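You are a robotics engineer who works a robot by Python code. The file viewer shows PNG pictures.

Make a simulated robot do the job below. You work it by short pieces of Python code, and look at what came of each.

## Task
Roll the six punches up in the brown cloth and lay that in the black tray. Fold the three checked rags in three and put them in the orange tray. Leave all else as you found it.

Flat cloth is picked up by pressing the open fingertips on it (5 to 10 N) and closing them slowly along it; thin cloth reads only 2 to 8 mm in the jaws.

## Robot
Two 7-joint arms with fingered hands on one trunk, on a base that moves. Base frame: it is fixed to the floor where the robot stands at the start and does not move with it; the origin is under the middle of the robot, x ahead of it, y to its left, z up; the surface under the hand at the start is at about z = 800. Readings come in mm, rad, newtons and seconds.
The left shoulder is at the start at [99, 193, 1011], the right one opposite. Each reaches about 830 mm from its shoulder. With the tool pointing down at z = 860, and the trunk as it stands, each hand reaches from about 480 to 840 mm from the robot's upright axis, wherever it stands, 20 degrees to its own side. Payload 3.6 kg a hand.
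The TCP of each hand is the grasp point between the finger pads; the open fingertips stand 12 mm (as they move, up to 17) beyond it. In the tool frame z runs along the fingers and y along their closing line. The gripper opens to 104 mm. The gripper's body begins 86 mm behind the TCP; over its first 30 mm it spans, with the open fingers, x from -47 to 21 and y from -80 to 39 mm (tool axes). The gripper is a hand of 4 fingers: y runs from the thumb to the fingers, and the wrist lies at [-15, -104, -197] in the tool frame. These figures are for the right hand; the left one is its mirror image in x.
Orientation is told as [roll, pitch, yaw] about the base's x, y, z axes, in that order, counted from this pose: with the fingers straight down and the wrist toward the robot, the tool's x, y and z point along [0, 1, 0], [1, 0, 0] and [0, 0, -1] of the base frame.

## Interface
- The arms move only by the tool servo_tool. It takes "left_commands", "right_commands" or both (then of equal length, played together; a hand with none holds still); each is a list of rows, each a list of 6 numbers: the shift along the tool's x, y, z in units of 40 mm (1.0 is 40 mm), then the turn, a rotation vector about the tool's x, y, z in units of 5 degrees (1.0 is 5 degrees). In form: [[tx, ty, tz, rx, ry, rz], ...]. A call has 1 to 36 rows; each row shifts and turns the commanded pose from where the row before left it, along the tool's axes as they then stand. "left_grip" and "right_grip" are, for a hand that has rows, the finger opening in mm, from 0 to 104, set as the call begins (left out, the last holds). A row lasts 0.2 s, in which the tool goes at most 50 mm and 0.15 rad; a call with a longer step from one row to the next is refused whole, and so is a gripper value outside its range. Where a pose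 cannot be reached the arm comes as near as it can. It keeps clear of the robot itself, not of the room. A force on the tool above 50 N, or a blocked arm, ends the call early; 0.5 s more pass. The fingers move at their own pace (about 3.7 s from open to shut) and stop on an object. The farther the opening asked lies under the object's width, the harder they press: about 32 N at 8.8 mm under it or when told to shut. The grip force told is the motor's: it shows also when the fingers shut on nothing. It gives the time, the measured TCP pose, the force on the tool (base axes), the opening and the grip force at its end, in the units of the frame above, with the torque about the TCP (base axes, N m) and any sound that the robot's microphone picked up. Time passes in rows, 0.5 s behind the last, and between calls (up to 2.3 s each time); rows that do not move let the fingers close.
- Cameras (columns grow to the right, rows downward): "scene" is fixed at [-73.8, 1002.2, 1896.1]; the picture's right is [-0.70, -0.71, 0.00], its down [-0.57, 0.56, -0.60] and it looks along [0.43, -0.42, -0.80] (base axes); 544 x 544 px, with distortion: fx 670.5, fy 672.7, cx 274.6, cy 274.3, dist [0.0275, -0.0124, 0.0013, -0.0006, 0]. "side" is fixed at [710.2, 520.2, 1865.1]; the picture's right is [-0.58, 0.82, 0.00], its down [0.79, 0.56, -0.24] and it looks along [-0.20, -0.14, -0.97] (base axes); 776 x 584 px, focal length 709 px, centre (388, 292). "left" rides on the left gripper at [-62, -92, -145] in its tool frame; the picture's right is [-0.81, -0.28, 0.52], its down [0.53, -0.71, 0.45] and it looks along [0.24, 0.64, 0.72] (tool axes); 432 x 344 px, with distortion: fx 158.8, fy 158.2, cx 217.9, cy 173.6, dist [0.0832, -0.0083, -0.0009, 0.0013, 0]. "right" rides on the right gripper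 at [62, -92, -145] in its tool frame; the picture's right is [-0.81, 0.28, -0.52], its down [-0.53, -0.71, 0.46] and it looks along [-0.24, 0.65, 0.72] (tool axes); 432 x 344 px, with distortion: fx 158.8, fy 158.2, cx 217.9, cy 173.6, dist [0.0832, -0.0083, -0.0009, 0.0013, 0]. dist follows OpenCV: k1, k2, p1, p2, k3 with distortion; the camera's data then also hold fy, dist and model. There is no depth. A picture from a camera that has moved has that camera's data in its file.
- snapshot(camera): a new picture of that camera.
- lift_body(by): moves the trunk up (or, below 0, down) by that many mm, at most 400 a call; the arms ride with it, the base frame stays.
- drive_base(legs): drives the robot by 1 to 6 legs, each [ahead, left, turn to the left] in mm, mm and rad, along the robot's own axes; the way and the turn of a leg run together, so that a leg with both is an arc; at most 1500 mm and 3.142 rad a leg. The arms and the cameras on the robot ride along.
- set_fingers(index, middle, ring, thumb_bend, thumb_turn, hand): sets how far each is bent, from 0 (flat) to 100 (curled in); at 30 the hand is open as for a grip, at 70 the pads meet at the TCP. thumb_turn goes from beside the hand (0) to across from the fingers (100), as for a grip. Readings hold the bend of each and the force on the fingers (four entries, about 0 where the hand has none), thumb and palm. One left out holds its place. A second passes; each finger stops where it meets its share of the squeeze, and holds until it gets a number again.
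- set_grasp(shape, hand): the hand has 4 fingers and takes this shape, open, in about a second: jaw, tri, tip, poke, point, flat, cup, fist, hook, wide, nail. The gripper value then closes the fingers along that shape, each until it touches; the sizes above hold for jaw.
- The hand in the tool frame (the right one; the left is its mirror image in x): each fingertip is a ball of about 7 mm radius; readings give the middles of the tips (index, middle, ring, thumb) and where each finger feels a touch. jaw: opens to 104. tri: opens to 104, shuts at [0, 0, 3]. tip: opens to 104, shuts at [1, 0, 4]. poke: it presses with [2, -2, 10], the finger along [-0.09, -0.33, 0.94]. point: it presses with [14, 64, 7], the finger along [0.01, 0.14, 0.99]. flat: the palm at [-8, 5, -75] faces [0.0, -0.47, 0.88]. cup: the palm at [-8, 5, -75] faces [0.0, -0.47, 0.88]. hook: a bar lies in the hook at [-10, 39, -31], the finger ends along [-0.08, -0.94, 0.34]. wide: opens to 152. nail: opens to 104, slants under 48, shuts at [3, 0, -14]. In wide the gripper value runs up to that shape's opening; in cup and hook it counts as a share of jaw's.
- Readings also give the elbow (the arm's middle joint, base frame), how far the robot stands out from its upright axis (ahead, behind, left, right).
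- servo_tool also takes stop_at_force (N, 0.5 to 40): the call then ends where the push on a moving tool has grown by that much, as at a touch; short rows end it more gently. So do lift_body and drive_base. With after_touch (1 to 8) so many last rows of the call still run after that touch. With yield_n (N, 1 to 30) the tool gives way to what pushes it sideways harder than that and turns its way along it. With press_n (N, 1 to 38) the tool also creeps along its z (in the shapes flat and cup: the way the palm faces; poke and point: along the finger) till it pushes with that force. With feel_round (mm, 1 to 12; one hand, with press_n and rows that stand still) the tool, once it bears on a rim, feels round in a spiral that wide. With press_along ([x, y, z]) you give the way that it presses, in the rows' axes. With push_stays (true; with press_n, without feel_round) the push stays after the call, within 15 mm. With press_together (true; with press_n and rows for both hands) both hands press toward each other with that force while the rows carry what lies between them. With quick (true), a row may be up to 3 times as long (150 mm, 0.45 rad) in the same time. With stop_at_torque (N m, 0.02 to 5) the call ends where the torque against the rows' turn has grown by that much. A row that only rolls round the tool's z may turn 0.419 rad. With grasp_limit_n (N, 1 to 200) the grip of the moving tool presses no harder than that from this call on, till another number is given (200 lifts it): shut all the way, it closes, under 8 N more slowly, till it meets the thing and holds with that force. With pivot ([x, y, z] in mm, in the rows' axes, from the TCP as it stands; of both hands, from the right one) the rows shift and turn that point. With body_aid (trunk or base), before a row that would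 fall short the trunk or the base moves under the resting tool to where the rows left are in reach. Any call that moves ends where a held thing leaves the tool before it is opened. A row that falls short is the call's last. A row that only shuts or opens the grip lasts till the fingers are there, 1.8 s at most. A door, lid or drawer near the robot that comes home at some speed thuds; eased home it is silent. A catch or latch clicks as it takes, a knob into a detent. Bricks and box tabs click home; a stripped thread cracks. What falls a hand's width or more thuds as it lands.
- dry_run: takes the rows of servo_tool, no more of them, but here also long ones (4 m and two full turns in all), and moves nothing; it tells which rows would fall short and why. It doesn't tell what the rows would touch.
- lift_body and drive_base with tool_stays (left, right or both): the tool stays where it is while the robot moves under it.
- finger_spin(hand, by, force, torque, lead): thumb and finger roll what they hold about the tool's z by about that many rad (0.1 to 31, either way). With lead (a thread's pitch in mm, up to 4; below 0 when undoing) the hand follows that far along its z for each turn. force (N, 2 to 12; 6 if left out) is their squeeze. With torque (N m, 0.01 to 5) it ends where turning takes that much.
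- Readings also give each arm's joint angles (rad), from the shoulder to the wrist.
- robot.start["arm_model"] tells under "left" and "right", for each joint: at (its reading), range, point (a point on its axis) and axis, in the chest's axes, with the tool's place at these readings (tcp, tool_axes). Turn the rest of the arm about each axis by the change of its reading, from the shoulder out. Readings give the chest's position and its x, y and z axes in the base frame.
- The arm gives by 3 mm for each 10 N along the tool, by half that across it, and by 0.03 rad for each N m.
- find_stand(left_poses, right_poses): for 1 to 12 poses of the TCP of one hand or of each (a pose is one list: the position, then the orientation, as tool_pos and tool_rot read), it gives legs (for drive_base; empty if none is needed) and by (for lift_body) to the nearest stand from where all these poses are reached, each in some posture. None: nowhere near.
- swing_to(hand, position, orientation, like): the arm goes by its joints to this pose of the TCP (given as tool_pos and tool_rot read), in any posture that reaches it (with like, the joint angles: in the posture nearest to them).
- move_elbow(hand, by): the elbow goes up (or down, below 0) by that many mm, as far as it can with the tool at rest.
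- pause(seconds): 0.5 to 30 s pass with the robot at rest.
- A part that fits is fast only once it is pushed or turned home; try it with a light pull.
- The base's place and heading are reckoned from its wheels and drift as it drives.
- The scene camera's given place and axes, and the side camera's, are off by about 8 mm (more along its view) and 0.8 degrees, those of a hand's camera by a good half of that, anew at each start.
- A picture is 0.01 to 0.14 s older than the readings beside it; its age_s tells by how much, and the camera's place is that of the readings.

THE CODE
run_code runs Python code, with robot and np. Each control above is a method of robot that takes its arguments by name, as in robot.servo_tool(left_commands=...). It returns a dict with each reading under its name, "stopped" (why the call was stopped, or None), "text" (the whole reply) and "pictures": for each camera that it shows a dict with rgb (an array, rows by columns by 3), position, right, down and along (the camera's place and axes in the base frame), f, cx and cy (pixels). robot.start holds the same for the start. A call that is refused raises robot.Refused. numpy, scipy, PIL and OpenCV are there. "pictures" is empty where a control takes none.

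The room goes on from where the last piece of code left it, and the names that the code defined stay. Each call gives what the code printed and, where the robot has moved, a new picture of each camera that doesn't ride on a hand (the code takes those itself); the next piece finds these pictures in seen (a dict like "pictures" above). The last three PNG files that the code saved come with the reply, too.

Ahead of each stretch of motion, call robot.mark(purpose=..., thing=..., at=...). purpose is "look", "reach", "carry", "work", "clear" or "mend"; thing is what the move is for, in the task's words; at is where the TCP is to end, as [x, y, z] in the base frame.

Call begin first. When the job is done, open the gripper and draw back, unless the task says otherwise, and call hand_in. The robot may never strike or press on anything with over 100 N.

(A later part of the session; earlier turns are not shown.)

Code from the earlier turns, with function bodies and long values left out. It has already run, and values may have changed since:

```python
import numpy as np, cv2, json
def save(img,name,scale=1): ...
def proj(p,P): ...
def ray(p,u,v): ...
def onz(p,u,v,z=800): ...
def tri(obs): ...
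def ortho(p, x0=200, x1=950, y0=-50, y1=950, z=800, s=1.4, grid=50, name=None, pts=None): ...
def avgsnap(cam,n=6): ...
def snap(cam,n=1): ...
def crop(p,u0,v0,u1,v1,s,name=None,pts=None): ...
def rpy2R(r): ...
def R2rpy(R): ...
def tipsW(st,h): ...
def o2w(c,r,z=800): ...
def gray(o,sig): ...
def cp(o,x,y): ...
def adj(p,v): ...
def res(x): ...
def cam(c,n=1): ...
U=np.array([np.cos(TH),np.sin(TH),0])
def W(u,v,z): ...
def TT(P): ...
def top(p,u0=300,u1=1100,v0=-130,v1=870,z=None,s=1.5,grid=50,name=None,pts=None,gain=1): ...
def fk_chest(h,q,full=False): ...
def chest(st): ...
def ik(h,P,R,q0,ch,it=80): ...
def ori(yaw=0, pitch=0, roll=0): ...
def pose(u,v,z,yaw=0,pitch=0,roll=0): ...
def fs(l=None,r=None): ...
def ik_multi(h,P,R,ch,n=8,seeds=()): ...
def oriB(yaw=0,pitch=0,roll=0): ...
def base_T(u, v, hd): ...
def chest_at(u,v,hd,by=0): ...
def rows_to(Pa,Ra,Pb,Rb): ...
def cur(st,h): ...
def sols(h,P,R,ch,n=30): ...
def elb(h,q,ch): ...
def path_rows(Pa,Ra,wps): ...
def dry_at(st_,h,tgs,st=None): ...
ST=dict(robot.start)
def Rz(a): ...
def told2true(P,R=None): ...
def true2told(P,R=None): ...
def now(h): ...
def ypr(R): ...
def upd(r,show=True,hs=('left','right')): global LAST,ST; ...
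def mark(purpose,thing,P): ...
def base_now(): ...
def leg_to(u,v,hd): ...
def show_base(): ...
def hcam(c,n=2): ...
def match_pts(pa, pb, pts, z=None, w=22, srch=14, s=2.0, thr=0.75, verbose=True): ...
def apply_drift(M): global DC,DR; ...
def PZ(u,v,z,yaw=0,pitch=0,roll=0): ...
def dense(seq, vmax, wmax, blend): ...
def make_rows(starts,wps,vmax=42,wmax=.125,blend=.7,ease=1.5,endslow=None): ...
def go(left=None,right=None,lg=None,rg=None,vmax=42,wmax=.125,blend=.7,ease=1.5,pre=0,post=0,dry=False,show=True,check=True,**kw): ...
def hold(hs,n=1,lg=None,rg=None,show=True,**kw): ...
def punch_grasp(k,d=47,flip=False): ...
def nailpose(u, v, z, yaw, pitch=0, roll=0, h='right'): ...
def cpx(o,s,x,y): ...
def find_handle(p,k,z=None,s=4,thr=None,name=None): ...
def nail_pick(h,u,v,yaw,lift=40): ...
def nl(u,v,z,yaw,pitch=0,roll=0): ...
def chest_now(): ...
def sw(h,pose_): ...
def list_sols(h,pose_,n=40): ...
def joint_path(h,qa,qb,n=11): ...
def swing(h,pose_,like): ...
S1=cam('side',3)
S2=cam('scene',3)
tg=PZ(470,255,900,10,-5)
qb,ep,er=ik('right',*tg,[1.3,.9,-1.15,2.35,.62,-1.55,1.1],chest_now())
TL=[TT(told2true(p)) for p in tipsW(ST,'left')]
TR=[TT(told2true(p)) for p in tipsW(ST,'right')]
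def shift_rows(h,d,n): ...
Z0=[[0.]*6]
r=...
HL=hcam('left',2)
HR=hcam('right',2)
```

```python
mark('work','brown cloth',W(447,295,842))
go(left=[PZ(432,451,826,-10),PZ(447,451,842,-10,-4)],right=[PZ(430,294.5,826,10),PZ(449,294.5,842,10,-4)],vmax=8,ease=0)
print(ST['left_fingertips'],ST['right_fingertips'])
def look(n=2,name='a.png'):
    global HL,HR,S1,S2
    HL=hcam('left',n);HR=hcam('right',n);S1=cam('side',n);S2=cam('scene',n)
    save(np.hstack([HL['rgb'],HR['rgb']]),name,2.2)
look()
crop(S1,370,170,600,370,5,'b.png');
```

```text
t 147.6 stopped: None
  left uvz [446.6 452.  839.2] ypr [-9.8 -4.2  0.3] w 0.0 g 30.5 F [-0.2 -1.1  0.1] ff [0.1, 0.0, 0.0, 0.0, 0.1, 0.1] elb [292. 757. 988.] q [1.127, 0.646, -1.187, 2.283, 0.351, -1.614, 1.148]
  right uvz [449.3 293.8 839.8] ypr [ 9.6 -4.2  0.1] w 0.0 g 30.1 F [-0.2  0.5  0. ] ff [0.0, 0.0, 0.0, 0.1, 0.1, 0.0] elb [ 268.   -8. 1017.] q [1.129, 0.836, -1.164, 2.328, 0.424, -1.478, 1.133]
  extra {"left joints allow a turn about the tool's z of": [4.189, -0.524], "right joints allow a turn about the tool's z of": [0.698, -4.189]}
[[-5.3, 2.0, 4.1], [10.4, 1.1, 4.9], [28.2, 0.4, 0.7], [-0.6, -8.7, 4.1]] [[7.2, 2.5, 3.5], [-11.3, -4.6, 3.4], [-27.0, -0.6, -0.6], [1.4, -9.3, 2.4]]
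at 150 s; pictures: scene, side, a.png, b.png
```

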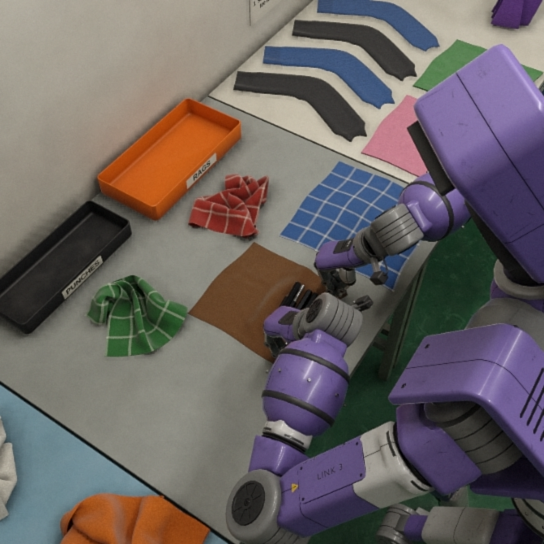

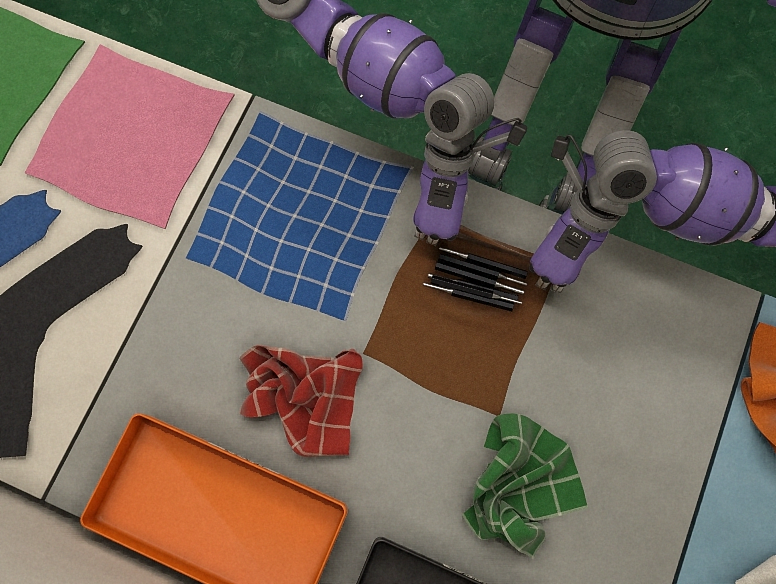

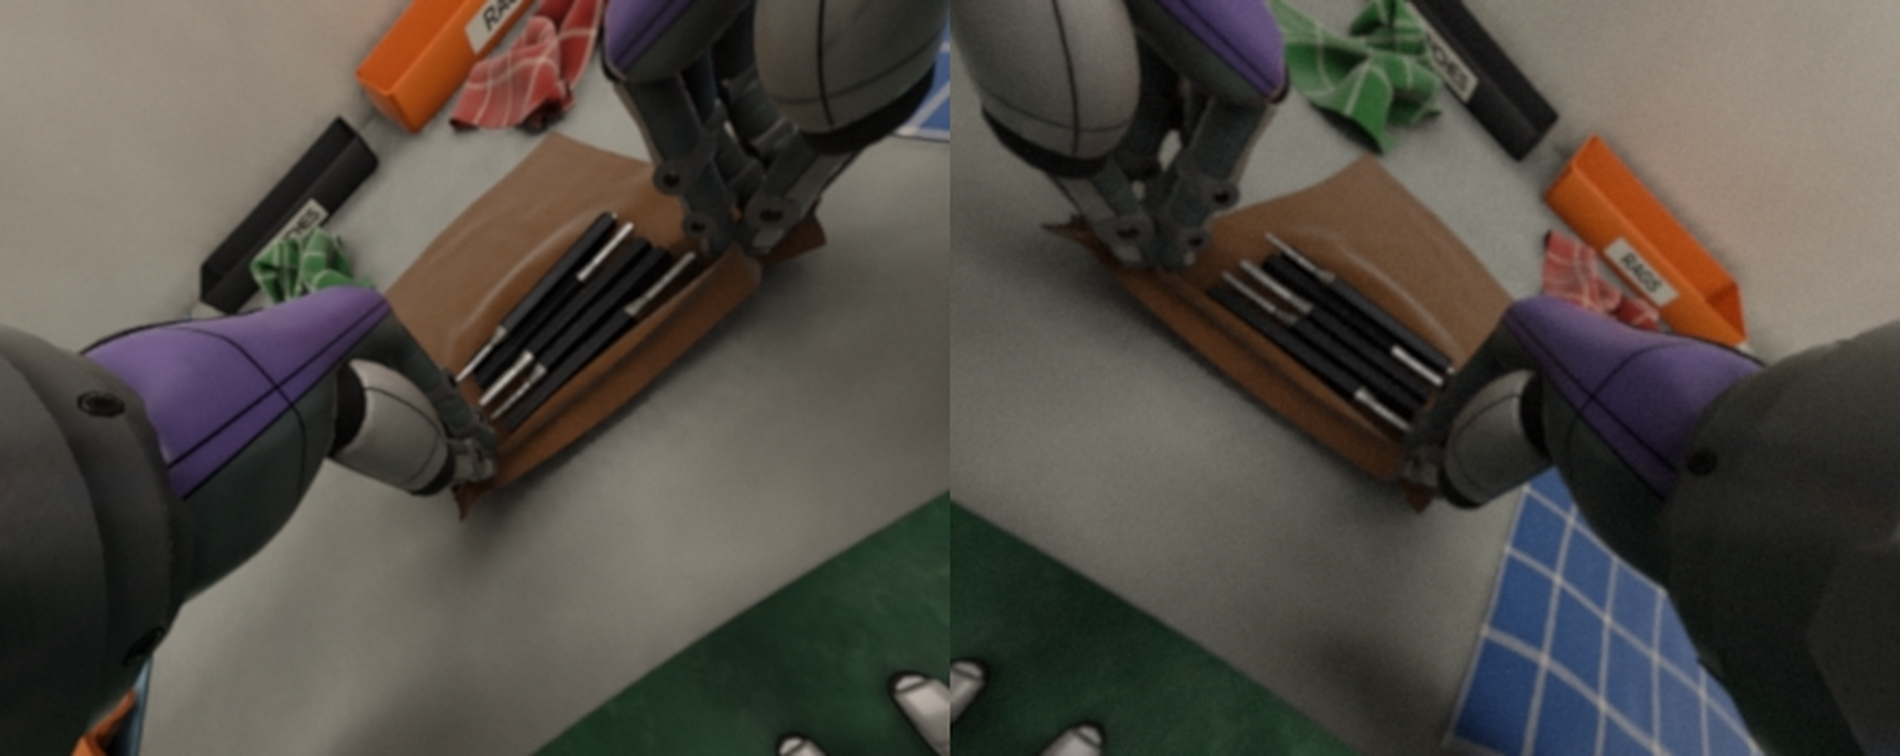

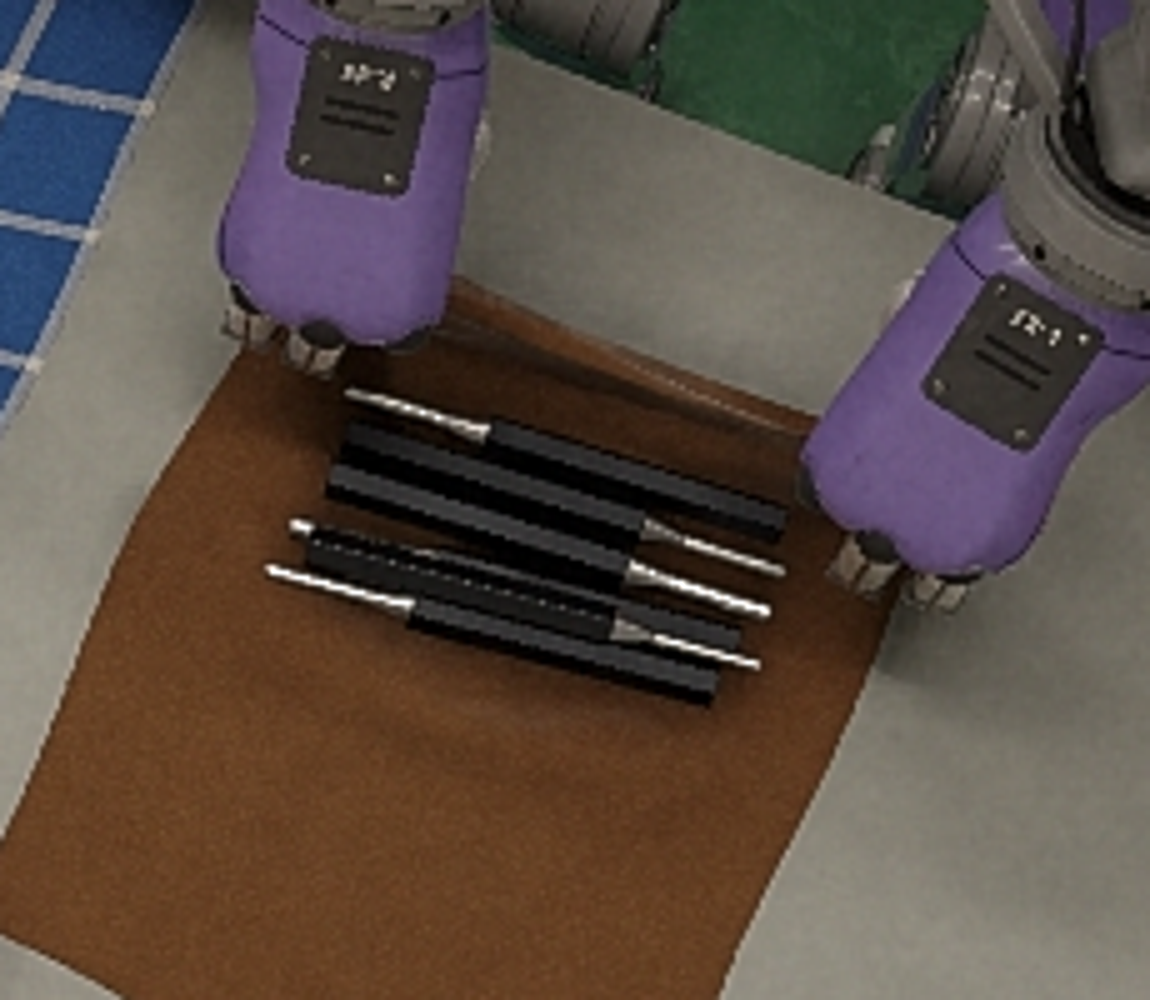

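```python
mark('work','brown cloth',W(492,295,872))
go(left=[PZ(465,451,862,-10,-8),PZ(493,451,872,-10,-14)],right=[PZ(466,294,862,10,-8),PZ(492,294,872,10,-14)],vmax=7,ease=0)
look()
crop(S1,370,170,600,370,5,'b.png');
```

```text
t 153.3 stopped: None
  left uvz [493.8 451.2 872.3] ypr [-10.1 -13.8  -0.3] w 0.0 g 30.2 F [ 0.  -1.3 -0.1] ff [0.0, 0.0, 0.0, 0.1, 0.1, 0.0] elb [ 334.  734. 1014.] q [1.293, 0.559, -1.068, 2.061, 0.686, -1.677, 1.011]
  right uvz [491.9 294.1 870.9] ypr [ 10.1 -14.    0. ] w 0.0 g 30.3 F [0.4 0.7 0.1] ff [0.0, 0.0, 0.1, 0.0, 0.0, 0.0] elb [ 312.   17. 1034.] q [1.302, 0.73, -1.072, 2.114, 0.761, -1.581, 0.974]
  extra {"left joints allow a turn about the tool's z of": [3.665, -2.094], "right joints allow a turn about the tool's z of": [2.094, -3.665]}
at 156 s; pictures: scene, side, a.png, b.png
```

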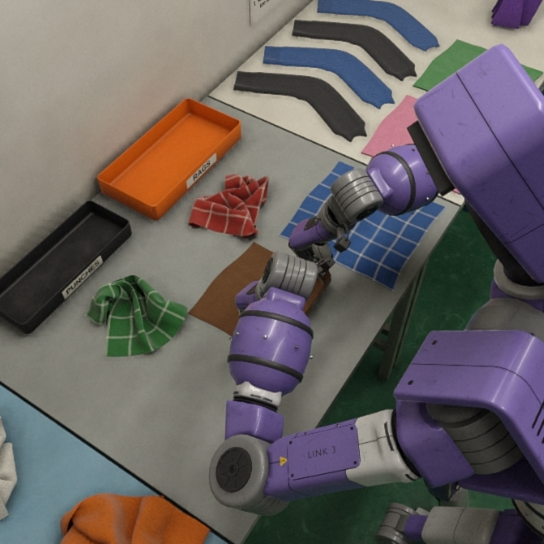

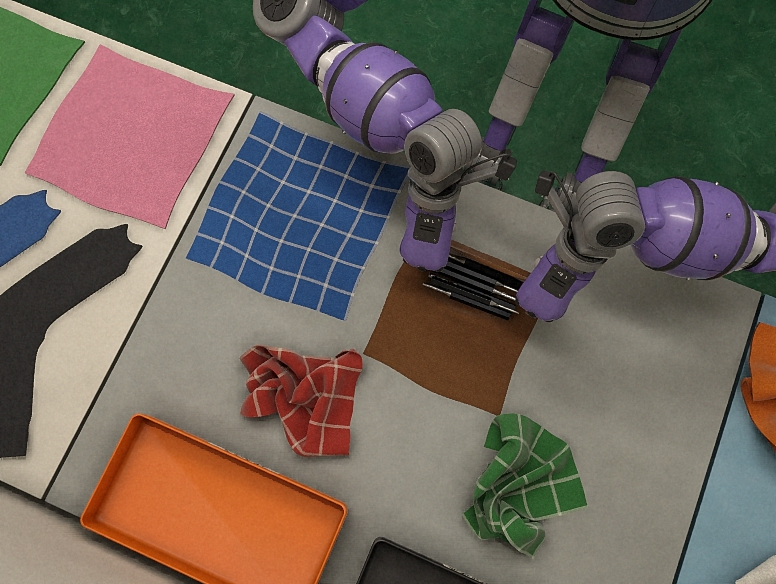

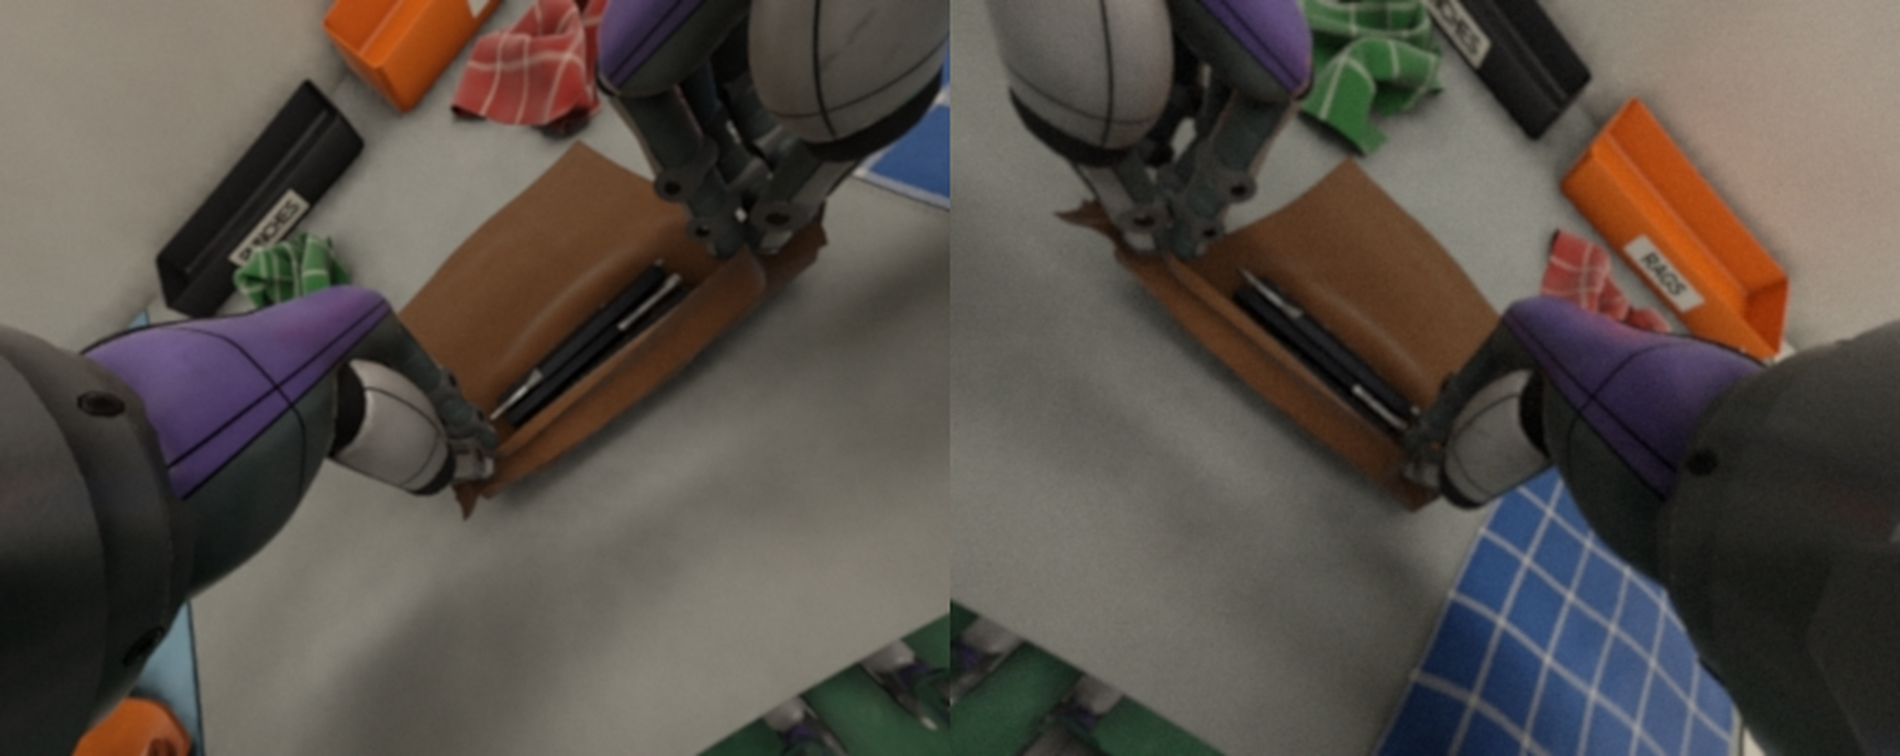

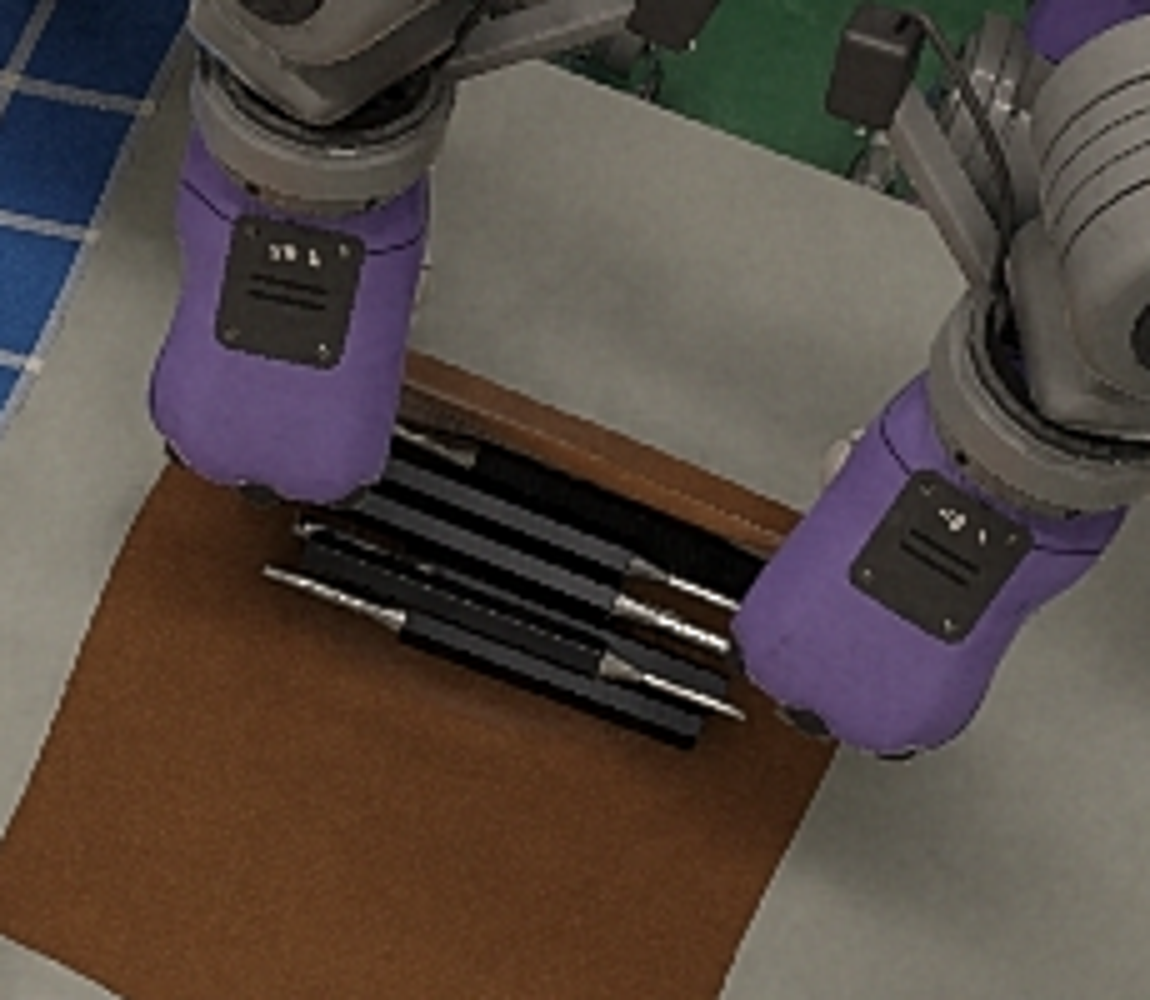

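```python
mark('work','brown cloth',W(565,295,858))
go(left=[PZ(515,451,886,-10,-17),PZ(542,451,880,-10,-20),PZ(565,451,858,-10,-22)],right=[PZ(515,294,886,10,-17),PZ(542,294,880,10,-20),PZ(565,294,858,10,-22)],vmax=8,ease=0)
look()
save(np.hstack([top(S1,440,700,230,510,z=815,s=3.5,grid=25),crop(S2,200,220,340,350,7)]),'b.png');
```

```text
t 159.2 stopped: None
  left uvz [564.8 451.3 857.5] ypr [-10.1 -22.4   0.1] w 0.0 g 29.6 F [-0.3 -1.3  0.4] ff [0.0, 0.0, 0.0, 0.0, 0.0, 0.0] elb [ 367.  691. 1029.] q [1.407, 0.41, -1.042, 1.609, 0.815, -1.623, 0.777]
  right uvz [565.4 294.  857.8] ypr [ 10.  -22.   -0.3] w 0.0 g 30.0 F [5.4 2.4 0.4] ff [0.1, 0.1, 0.1, 0.0, 0.0, 0.0] elb [ 354.   62. 1044.] q [1.429, 0.559, -1.079, 1.665, 0.897, -1.553, 0.744]
  extra {"left joints allow a turn about the tool's z of": [1.745, -0.698], "right joints allow a turn about the tool's z of": [0.698, -1.745]}
at 162 s; pictures: scene, side, a.png, b.png
```

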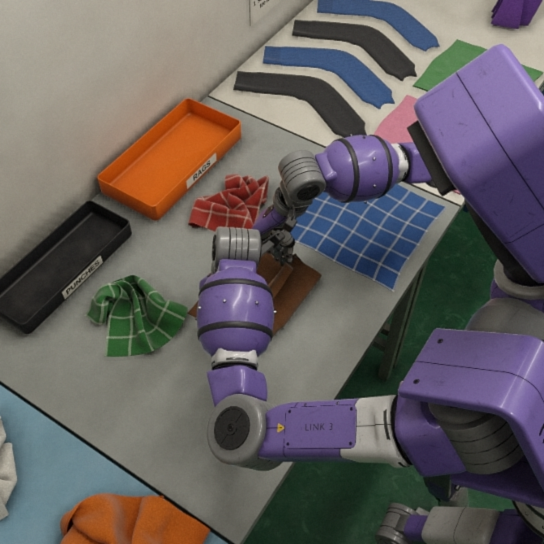

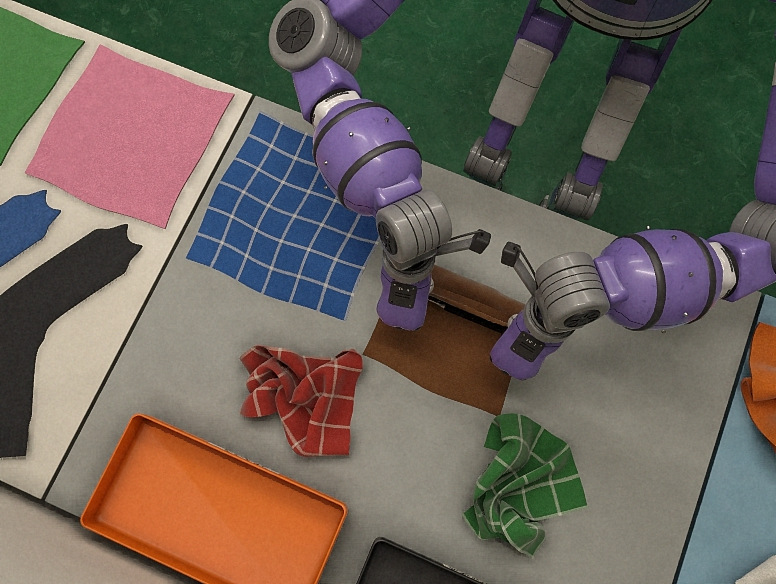

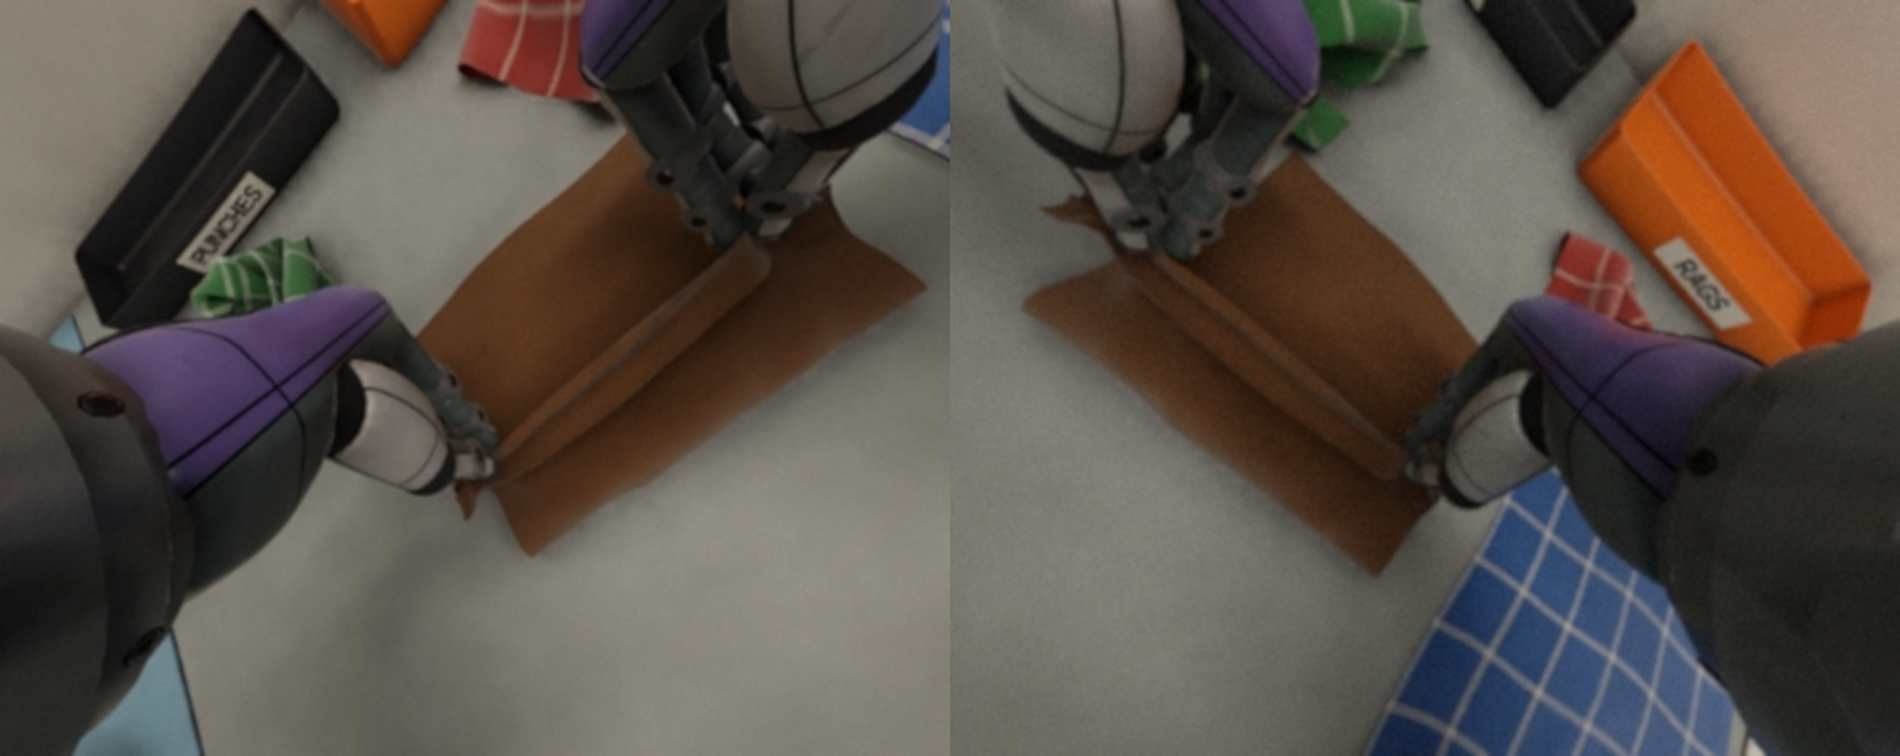

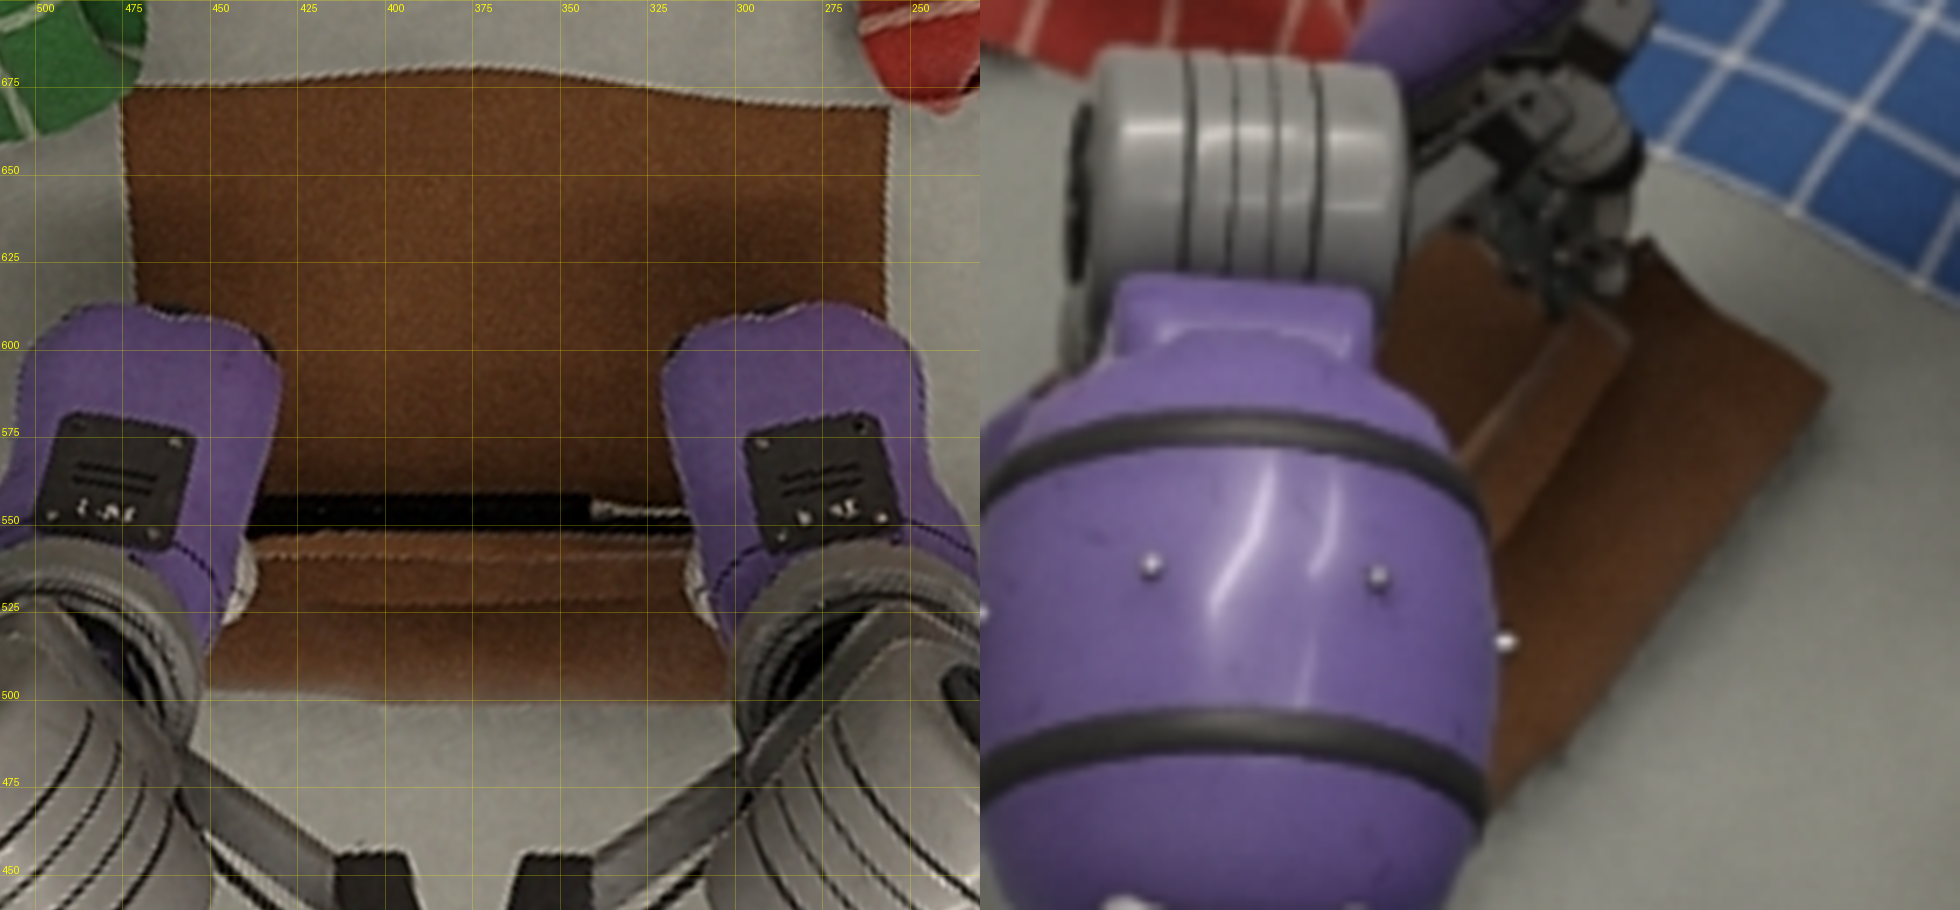

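```python
mark('work','brown cloth',W(520,295,841))
go(left=[PZ(535,451,858,-10,-20),PZ(520,451,841,-10,-18)],right=[PZ(535,294,858,10,-20),PZ(520,294,841,10,-18)],vmax=9,ease=0)
mark('clear','brown cloth',W(560,292,880))
hold(['left','right'],1,lg=36,rg=36,show=False)
go(left=[PZ(527,452,866,-10,-16),PZ(585,450,885,-10,-8)],right=[PZ(527,293,866,10,-16),PZ(585,293,885,10,-8)],vmax=18)
look()
save(np.hstack([top(S1,440,700,230,510,z=815,s=3.5,grid=25),crop(S2,200,220,340,350,7)]),'b.png');
```

```text
t 164.1 stopped: None
  left uvz [519.3 450.5 840.9] ypr [ -9.8 -17.9  -0.1] w 0.0 g 30.0 F [-0.2 -0.8  0.3] ff [0.0, 0.0, 0.0, 0.1, 0.0, 0.1] elb [ 341.  719. 1010.] q [1.304, 0.506, -1.086, 1.862, 0.714, -1.604, 0.927]
  right uvz [519.5 293.6 841.8] ypr [ 10.  -18.    0.2] w 0.0 g 29.9 F [0.4 0.4 0.2] ff [0.0, 0.0, 0.0, 0.0, 0.1, 0.0] elb [ 325.   32. 1031.] q [1.328, 0.67, -1.107, 1.911, 0.806, -1.513, 0.885]
  extra {"left joints allow a turn about the tool's z of": [2.443, -2.443], "right joints allow a turn about the tool's z of": [2.618, -2.443]}
t 167.2 stopped: None
  left uvz [585.2 450.2 885.4] ypr [-9.8 -8.1  0.3] w 36.5 g 0.0 F [-0.3 -0.4  0. ] ff [0.0, 0.0, 0.0, 0.1, 0.0, 0.0] elb [ 358.  713. 1029.] q [1.389, 0.482, -1.038, 1.789, 0.651, -1.532, 0.859]
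  right uvz [586.  293.6 884.4] ypr [10.1 -8.1  0. ] w 36.8 g 0.0 F [ 0.4  0.2 -0.1] ff [0.0, 0.0, 0.0, 0.0, 0.0, 0.0] elb [ 340.   39. 1046.] q [1.403, 0.639, -1.054, 1.831, 0.745, -1.44, 0.817]
  extra {"left joints allow a turn about the tool's z of": [2.269, -2.269], "right joints allow a turn about the tool's z of": [2.443, -2.269]}
at 167 s; pictures: scene, side, a.png, b.png
```

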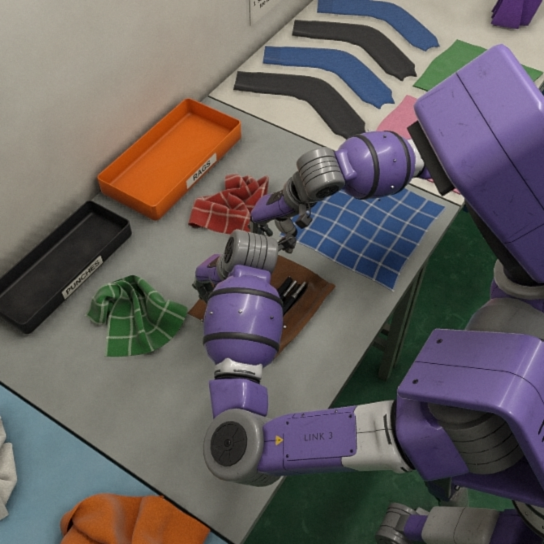

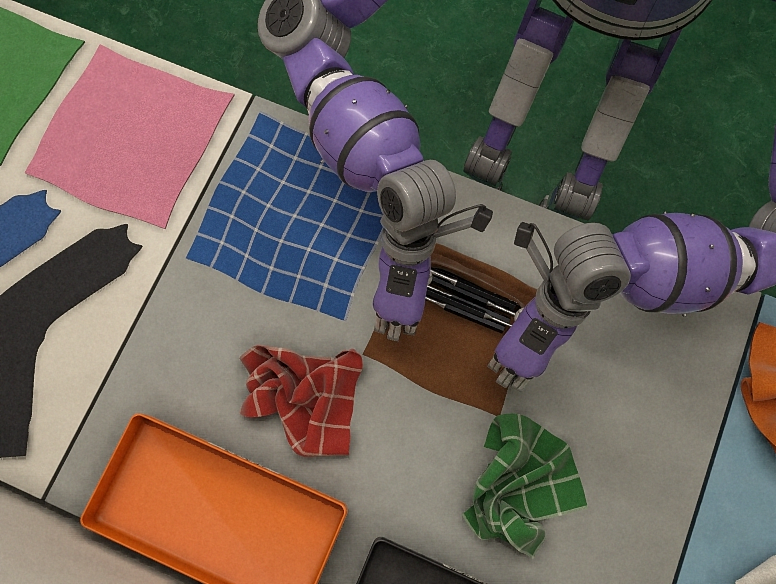

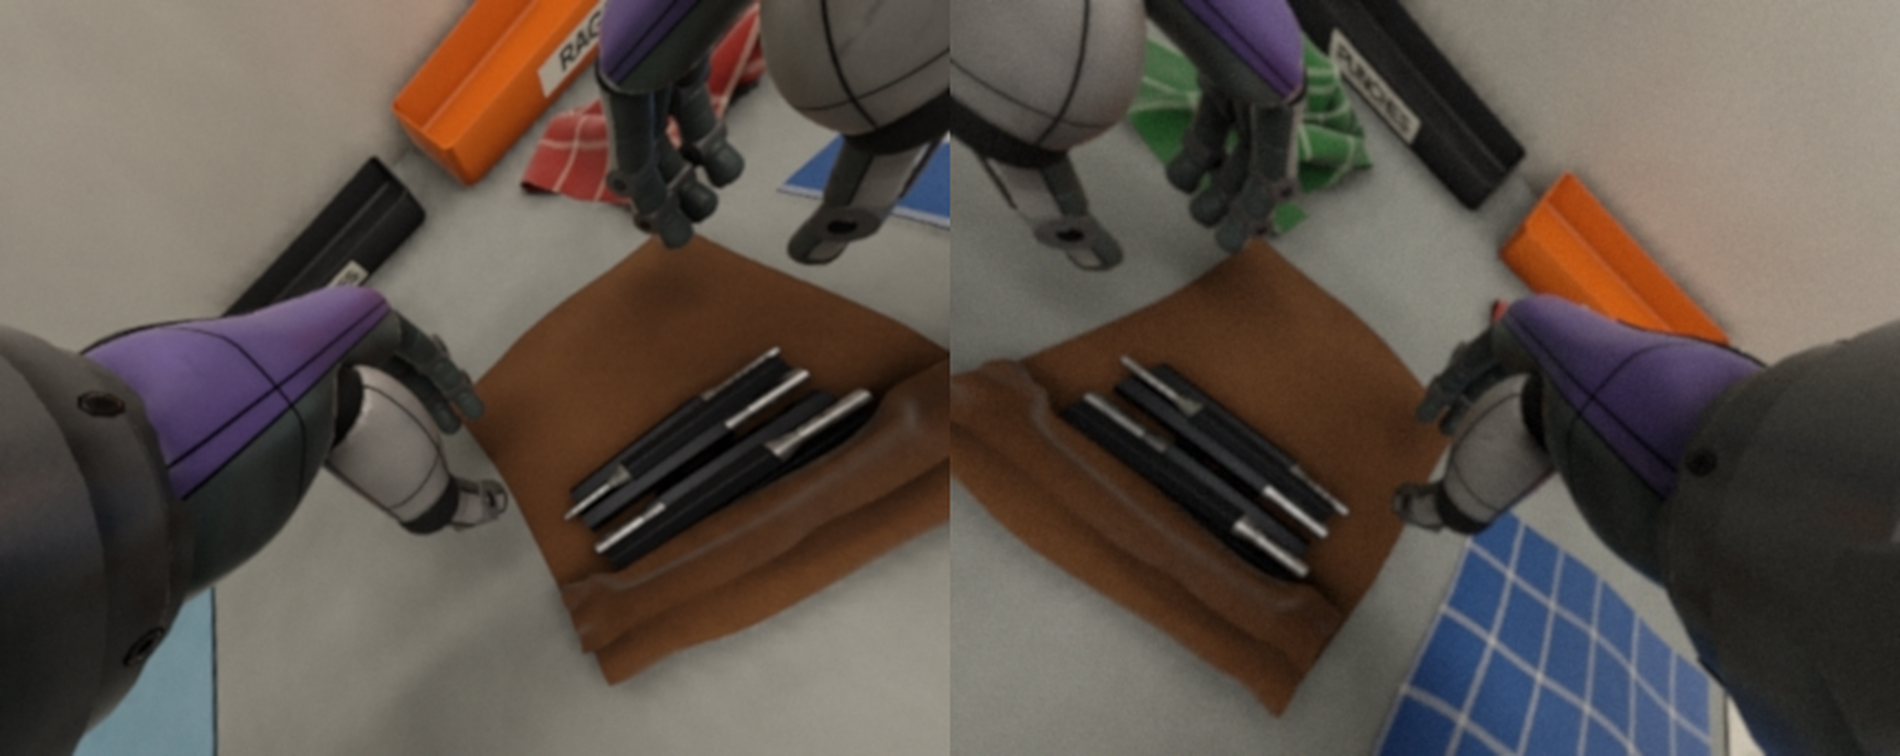

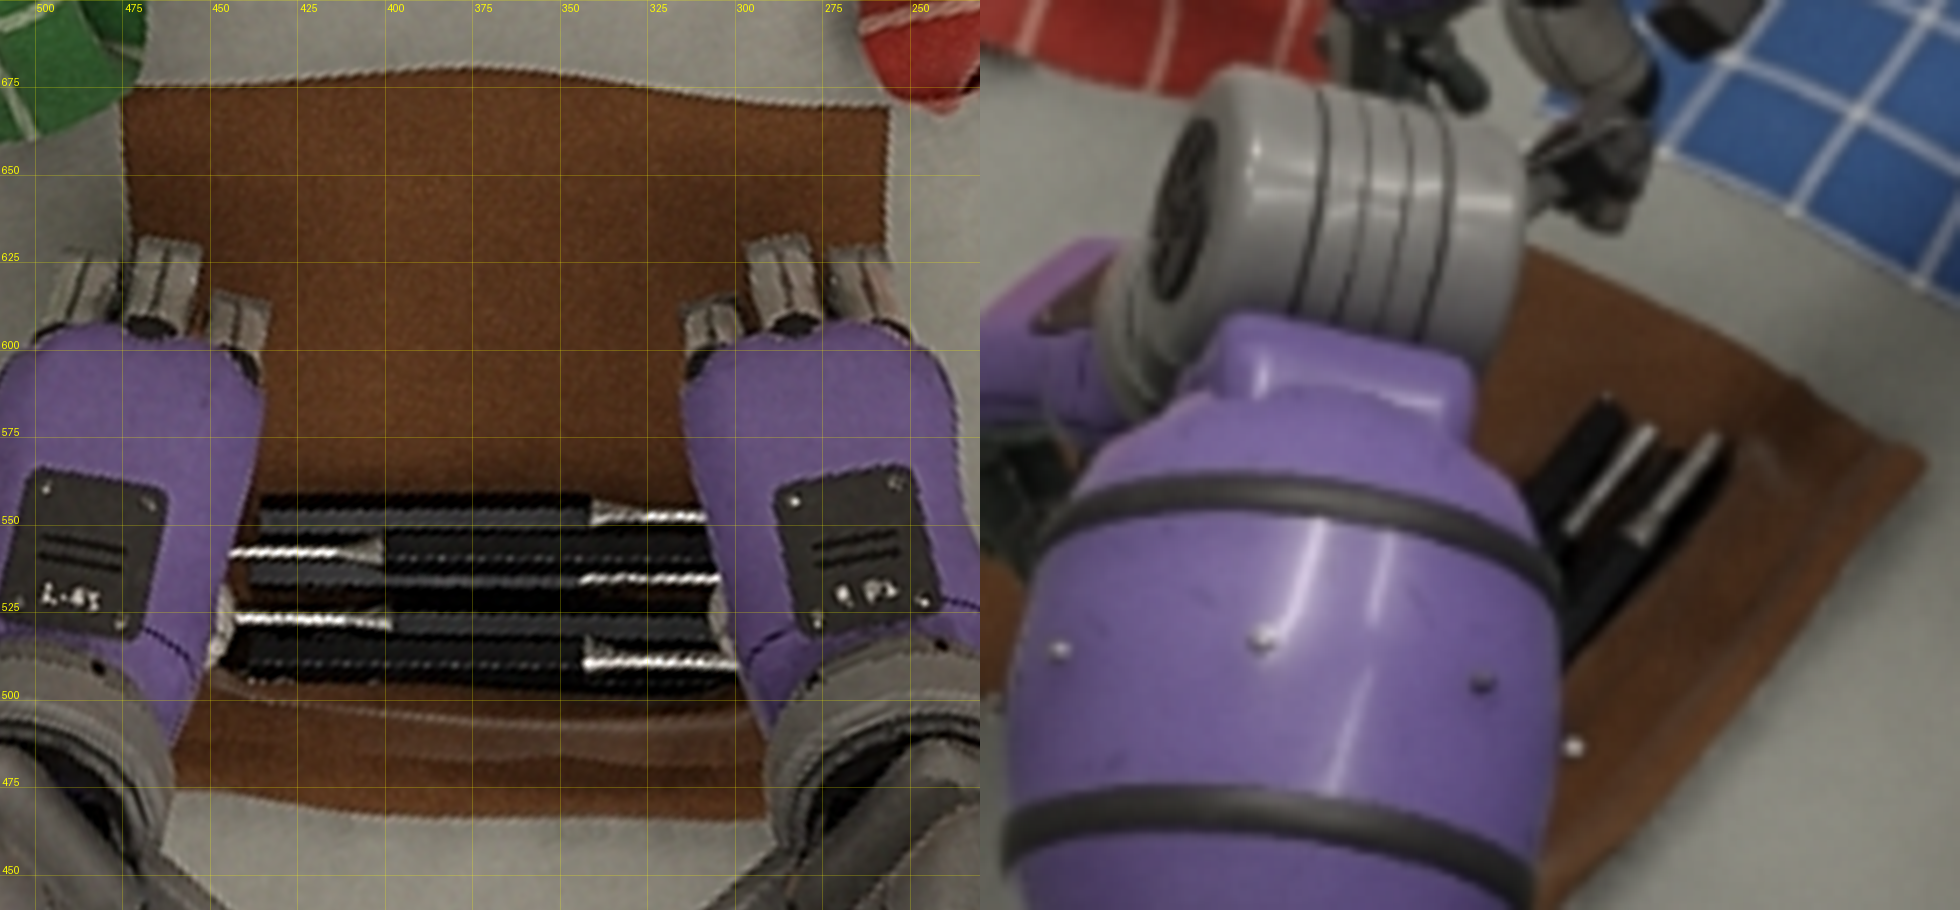

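```python
HL=hcam('left',6);HR=hcam('right',6);S2=cam('scene',4)
def gam(a,g=1.6): return (255*(a/255.)**(1/g)).astype(np.uint8)
a=crop(HL,235,150,432,330,5);b=crop(HR,0,150,197,330,5)
save(gam(np.hstack([a,b])),'a.png')
save(gam(np.vstack([np.hstack([top(p,440,570,240,500,z=z,s=3.5,grid=25) for p in(HL,HR)]) for z in(804,814)])),'b.png')
```

```text
at 167 s; pictures: a.png, b.png
```

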